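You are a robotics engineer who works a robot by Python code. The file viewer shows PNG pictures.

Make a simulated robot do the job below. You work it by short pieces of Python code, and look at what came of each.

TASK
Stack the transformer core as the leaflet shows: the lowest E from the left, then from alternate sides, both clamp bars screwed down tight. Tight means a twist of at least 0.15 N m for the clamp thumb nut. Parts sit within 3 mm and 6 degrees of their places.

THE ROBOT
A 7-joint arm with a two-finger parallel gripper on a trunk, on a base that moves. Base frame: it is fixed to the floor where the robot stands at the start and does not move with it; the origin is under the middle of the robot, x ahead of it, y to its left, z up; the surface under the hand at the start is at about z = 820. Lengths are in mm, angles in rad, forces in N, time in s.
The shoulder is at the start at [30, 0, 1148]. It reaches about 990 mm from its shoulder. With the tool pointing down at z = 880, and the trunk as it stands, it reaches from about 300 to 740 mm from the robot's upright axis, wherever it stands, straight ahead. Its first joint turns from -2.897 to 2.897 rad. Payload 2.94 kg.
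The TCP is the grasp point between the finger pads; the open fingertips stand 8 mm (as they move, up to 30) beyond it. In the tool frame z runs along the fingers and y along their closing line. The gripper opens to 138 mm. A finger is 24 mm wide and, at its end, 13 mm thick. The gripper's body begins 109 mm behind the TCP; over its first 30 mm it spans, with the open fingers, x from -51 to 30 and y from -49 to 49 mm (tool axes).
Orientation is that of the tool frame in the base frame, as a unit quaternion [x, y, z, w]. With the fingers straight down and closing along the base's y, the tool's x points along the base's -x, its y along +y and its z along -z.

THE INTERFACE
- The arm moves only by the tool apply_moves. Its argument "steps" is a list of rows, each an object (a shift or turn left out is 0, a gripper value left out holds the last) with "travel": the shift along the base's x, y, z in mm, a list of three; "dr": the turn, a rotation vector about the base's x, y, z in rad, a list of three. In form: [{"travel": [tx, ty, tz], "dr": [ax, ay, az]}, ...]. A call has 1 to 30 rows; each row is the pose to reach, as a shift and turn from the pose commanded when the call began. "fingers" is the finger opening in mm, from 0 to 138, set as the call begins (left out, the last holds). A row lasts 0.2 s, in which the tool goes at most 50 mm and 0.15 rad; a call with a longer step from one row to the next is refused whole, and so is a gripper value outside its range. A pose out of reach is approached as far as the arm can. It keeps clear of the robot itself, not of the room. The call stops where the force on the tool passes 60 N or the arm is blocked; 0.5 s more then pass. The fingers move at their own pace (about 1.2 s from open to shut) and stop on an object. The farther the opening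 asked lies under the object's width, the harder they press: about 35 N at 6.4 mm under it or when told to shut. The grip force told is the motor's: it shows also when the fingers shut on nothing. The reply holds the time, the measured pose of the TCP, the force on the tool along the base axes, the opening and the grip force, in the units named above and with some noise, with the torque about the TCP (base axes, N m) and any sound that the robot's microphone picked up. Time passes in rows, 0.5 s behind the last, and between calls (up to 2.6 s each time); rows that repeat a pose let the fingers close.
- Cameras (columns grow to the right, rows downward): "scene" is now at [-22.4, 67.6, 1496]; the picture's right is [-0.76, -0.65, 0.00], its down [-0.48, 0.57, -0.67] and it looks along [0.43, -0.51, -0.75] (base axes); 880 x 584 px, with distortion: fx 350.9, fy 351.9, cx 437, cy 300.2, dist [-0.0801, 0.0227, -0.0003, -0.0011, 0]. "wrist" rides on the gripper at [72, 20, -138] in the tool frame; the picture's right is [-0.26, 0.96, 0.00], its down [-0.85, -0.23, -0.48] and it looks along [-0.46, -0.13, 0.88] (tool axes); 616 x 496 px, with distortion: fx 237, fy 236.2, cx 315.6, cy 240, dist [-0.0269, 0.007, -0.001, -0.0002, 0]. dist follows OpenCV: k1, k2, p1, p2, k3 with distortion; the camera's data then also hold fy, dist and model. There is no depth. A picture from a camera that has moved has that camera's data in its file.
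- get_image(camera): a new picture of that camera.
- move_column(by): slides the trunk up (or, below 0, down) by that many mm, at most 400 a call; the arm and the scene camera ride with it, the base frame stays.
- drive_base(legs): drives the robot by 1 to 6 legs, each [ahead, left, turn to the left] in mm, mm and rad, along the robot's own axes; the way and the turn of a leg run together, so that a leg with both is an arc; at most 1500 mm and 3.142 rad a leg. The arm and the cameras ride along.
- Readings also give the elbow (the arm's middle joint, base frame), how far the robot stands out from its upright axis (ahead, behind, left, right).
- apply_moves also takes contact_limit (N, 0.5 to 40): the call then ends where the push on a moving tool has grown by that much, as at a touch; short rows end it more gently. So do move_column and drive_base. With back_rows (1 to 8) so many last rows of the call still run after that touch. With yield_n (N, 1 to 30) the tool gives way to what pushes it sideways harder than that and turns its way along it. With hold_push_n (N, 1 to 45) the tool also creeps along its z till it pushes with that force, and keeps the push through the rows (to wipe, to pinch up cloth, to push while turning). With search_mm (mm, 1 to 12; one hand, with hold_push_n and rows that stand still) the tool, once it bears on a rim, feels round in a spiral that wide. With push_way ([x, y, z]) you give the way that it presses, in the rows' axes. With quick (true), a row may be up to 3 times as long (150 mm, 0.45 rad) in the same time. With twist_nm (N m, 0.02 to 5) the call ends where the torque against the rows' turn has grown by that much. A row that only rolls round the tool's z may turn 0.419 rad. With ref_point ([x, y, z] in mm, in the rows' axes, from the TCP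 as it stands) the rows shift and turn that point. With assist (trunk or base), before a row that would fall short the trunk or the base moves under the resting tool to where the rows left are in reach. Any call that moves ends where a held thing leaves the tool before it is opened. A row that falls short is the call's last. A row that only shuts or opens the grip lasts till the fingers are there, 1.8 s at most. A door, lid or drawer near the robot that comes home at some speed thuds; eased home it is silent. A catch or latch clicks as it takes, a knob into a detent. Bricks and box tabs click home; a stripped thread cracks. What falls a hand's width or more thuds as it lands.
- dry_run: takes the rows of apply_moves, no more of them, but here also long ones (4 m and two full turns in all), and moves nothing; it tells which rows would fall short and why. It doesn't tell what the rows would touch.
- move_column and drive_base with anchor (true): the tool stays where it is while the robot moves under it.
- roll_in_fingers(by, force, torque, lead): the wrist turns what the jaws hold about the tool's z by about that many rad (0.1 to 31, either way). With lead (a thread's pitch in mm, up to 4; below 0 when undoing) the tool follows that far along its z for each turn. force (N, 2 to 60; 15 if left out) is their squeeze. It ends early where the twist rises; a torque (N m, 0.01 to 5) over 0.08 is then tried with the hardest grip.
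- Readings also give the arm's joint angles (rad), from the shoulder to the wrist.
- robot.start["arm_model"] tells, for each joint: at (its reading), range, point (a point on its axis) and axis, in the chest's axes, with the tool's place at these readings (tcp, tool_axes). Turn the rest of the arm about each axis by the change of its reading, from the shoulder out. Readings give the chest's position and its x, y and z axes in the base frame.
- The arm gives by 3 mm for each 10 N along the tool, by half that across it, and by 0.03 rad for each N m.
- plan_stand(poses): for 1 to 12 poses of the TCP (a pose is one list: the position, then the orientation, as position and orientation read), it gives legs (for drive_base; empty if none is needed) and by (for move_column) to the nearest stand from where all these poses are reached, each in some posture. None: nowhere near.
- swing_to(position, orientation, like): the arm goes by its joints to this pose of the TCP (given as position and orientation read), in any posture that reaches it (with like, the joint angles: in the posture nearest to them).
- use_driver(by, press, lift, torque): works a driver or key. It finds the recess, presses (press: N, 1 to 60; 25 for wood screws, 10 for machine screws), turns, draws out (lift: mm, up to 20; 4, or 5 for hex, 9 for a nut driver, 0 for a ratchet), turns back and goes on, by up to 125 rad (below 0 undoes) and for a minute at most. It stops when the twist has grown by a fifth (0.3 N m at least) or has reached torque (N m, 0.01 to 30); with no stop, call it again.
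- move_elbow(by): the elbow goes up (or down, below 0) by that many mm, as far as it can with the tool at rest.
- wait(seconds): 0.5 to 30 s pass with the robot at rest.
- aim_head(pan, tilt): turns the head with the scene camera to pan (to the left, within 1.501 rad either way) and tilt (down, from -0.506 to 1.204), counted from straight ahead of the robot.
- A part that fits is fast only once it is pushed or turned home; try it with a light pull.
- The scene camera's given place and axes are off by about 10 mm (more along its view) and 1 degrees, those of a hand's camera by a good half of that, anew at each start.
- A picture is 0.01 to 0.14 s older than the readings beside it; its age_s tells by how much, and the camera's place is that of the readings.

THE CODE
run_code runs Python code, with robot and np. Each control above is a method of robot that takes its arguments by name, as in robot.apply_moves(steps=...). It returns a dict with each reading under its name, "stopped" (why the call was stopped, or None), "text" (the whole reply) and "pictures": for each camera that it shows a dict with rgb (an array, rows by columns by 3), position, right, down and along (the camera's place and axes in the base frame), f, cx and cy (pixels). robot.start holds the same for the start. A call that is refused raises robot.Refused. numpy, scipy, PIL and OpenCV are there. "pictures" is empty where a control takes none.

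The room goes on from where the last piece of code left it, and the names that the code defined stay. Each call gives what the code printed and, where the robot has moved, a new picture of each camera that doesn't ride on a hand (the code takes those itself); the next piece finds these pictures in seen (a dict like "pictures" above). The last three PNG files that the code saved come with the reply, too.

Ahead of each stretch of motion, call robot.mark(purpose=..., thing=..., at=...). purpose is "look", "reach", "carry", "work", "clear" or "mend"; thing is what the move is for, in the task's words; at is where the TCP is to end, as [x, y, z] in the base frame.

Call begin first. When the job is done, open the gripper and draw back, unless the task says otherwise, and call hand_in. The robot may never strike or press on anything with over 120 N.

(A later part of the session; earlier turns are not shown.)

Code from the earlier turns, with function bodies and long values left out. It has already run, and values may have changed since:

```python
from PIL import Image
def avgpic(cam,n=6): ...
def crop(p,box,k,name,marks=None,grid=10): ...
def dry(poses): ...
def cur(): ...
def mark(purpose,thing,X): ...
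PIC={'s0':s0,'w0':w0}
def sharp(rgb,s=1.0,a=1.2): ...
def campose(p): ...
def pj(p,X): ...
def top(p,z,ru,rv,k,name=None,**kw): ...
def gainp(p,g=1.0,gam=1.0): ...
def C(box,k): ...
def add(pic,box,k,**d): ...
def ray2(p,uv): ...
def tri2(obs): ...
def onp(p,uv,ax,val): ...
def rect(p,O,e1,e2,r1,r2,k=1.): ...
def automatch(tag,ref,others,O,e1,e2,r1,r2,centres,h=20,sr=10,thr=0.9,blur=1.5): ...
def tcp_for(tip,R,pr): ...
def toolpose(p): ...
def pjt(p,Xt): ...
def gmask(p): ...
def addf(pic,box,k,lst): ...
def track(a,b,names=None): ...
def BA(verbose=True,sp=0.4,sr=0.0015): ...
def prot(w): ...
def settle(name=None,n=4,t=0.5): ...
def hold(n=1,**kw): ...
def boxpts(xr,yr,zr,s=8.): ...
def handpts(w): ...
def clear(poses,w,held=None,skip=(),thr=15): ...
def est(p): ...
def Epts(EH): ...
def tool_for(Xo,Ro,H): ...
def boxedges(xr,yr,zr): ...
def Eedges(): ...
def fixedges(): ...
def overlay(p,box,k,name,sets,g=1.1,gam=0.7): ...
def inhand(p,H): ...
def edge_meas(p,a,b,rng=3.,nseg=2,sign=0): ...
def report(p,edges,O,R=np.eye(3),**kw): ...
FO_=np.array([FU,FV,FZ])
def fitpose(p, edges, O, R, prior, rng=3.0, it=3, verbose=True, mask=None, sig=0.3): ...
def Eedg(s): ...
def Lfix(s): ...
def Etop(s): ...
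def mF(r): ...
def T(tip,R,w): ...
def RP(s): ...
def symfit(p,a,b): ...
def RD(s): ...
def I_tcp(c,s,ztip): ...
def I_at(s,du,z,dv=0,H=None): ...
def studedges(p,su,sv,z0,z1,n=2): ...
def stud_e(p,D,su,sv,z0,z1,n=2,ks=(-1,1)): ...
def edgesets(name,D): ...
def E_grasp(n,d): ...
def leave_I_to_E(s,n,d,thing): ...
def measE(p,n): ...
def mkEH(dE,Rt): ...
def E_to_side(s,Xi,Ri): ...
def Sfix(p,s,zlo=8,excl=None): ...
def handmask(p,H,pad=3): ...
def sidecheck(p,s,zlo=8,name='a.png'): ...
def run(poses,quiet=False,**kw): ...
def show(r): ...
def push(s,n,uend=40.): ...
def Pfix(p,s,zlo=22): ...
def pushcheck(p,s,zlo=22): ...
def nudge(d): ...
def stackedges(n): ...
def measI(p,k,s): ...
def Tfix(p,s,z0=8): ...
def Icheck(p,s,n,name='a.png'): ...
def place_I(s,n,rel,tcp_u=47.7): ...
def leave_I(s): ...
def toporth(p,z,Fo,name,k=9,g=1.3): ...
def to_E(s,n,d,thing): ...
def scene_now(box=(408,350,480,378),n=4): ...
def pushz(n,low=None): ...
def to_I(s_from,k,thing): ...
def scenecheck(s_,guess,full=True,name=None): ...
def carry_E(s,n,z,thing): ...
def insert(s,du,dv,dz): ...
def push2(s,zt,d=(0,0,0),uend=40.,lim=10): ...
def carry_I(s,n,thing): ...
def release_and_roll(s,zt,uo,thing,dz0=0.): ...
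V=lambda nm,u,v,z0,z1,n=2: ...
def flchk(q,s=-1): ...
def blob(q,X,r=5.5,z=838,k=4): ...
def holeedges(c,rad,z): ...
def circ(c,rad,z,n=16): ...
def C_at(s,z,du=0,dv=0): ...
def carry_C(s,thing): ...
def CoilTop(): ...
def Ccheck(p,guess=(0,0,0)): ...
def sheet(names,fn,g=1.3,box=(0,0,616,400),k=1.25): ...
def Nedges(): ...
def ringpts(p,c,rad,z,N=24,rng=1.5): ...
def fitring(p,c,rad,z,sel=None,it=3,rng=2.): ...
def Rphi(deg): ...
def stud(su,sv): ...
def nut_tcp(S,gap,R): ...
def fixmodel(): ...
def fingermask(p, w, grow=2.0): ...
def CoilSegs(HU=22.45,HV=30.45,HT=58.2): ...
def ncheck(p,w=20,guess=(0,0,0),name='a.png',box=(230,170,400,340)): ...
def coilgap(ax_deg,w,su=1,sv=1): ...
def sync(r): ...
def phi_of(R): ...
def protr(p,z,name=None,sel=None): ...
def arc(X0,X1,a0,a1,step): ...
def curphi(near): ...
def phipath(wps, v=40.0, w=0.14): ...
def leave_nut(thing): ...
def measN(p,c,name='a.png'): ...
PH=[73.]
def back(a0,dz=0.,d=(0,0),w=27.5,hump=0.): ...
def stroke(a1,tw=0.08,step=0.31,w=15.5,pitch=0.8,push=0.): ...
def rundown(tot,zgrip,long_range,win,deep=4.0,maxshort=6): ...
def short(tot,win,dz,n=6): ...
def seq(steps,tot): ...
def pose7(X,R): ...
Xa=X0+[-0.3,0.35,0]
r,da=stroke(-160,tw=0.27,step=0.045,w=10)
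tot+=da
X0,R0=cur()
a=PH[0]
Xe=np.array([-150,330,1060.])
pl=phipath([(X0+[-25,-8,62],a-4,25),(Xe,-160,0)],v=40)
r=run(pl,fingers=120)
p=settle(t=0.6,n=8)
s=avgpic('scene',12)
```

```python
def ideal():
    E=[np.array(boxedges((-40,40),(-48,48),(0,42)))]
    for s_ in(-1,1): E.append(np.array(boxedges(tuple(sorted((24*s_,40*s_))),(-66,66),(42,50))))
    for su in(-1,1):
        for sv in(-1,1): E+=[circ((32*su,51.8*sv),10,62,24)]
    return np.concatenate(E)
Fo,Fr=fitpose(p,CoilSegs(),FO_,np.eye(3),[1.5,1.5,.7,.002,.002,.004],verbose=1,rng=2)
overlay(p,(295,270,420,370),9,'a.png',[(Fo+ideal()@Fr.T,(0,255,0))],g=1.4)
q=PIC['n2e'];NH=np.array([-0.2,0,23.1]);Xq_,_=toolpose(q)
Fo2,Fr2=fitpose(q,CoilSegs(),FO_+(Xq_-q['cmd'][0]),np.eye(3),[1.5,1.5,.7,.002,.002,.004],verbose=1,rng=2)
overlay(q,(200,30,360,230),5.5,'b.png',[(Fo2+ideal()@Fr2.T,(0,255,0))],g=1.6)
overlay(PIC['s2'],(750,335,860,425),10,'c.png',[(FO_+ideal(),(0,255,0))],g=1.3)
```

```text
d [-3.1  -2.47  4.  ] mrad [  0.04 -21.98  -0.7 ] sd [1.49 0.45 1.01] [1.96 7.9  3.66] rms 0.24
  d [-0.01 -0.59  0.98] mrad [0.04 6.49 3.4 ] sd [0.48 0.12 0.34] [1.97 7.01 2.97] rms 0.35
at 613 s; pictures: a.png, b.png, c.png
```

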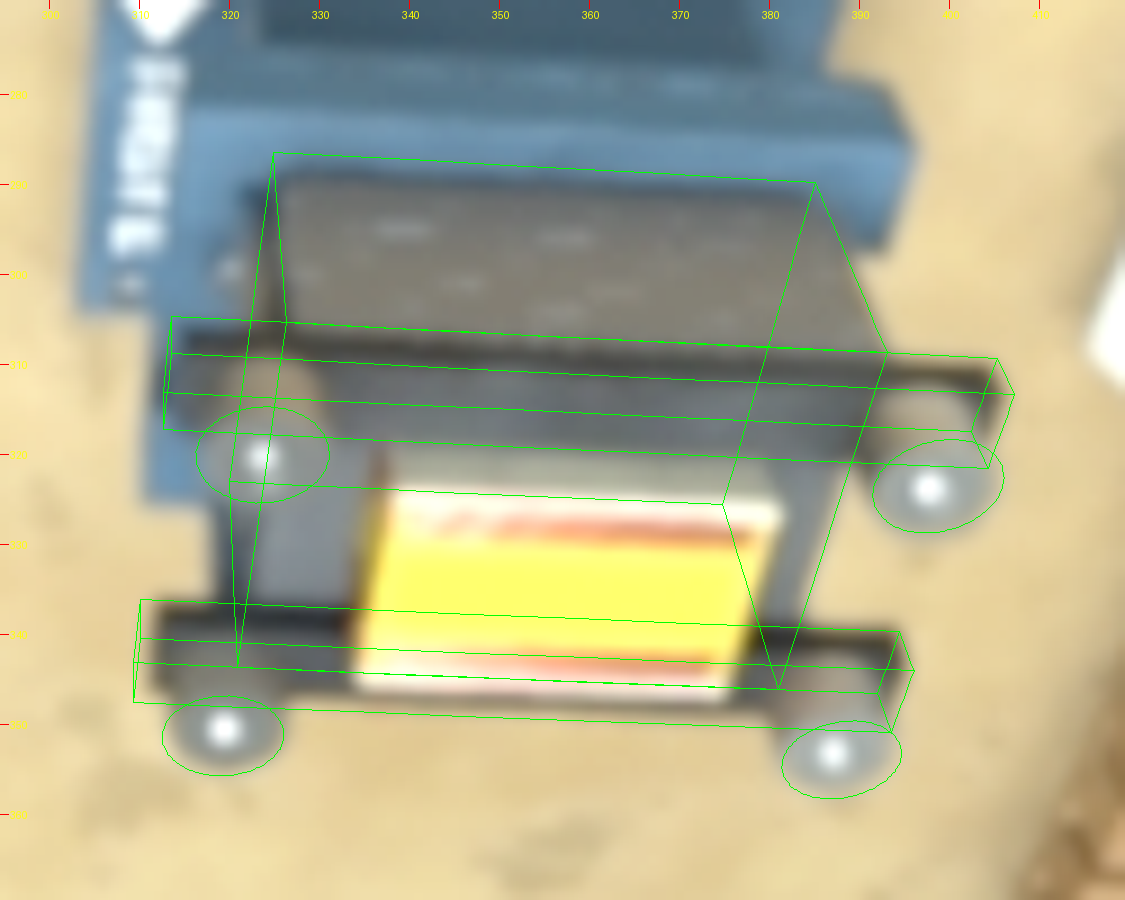

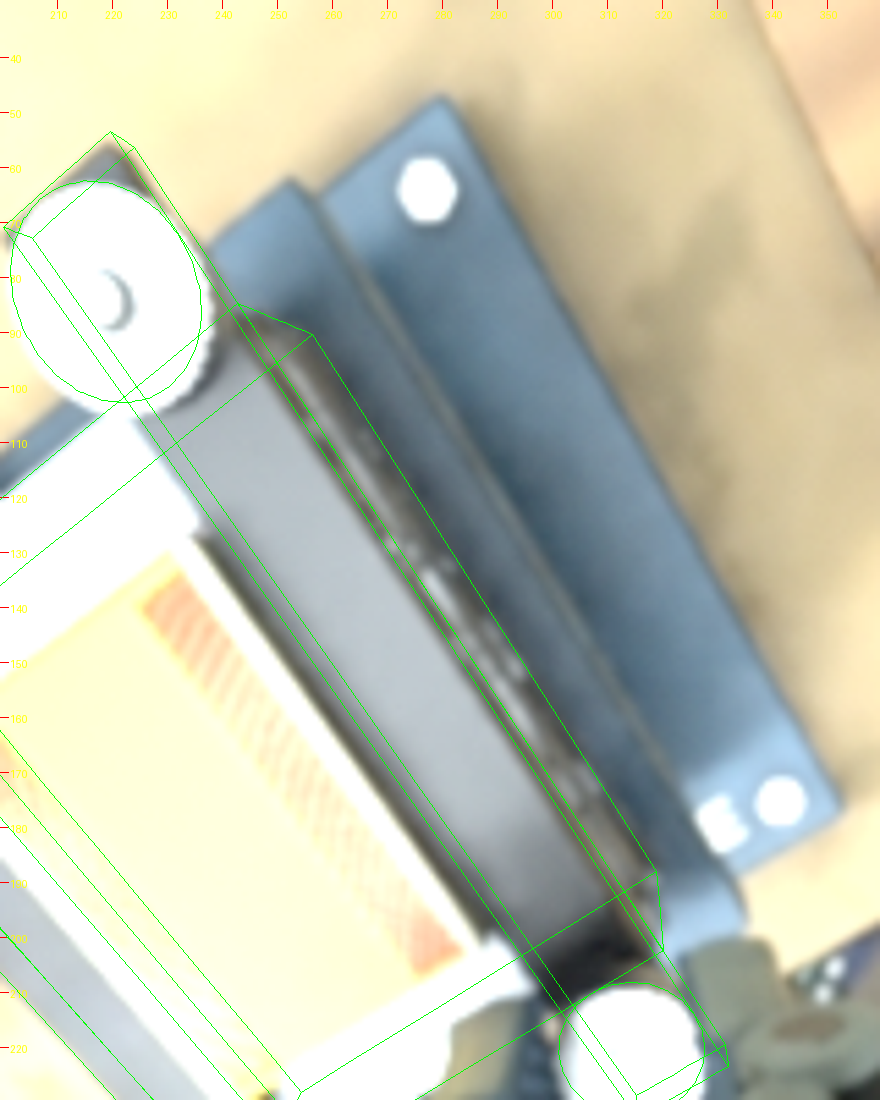

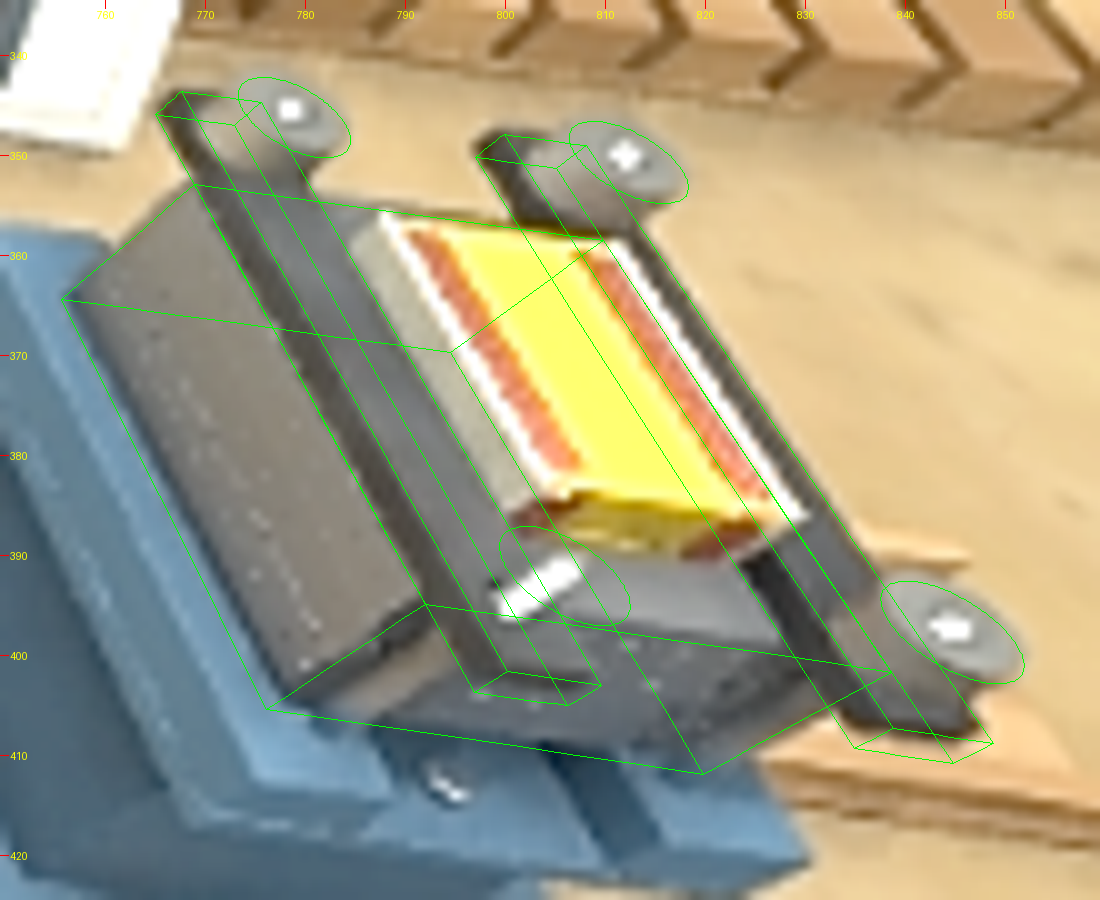

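Request:
hand_in()

```text
Handed in.
```

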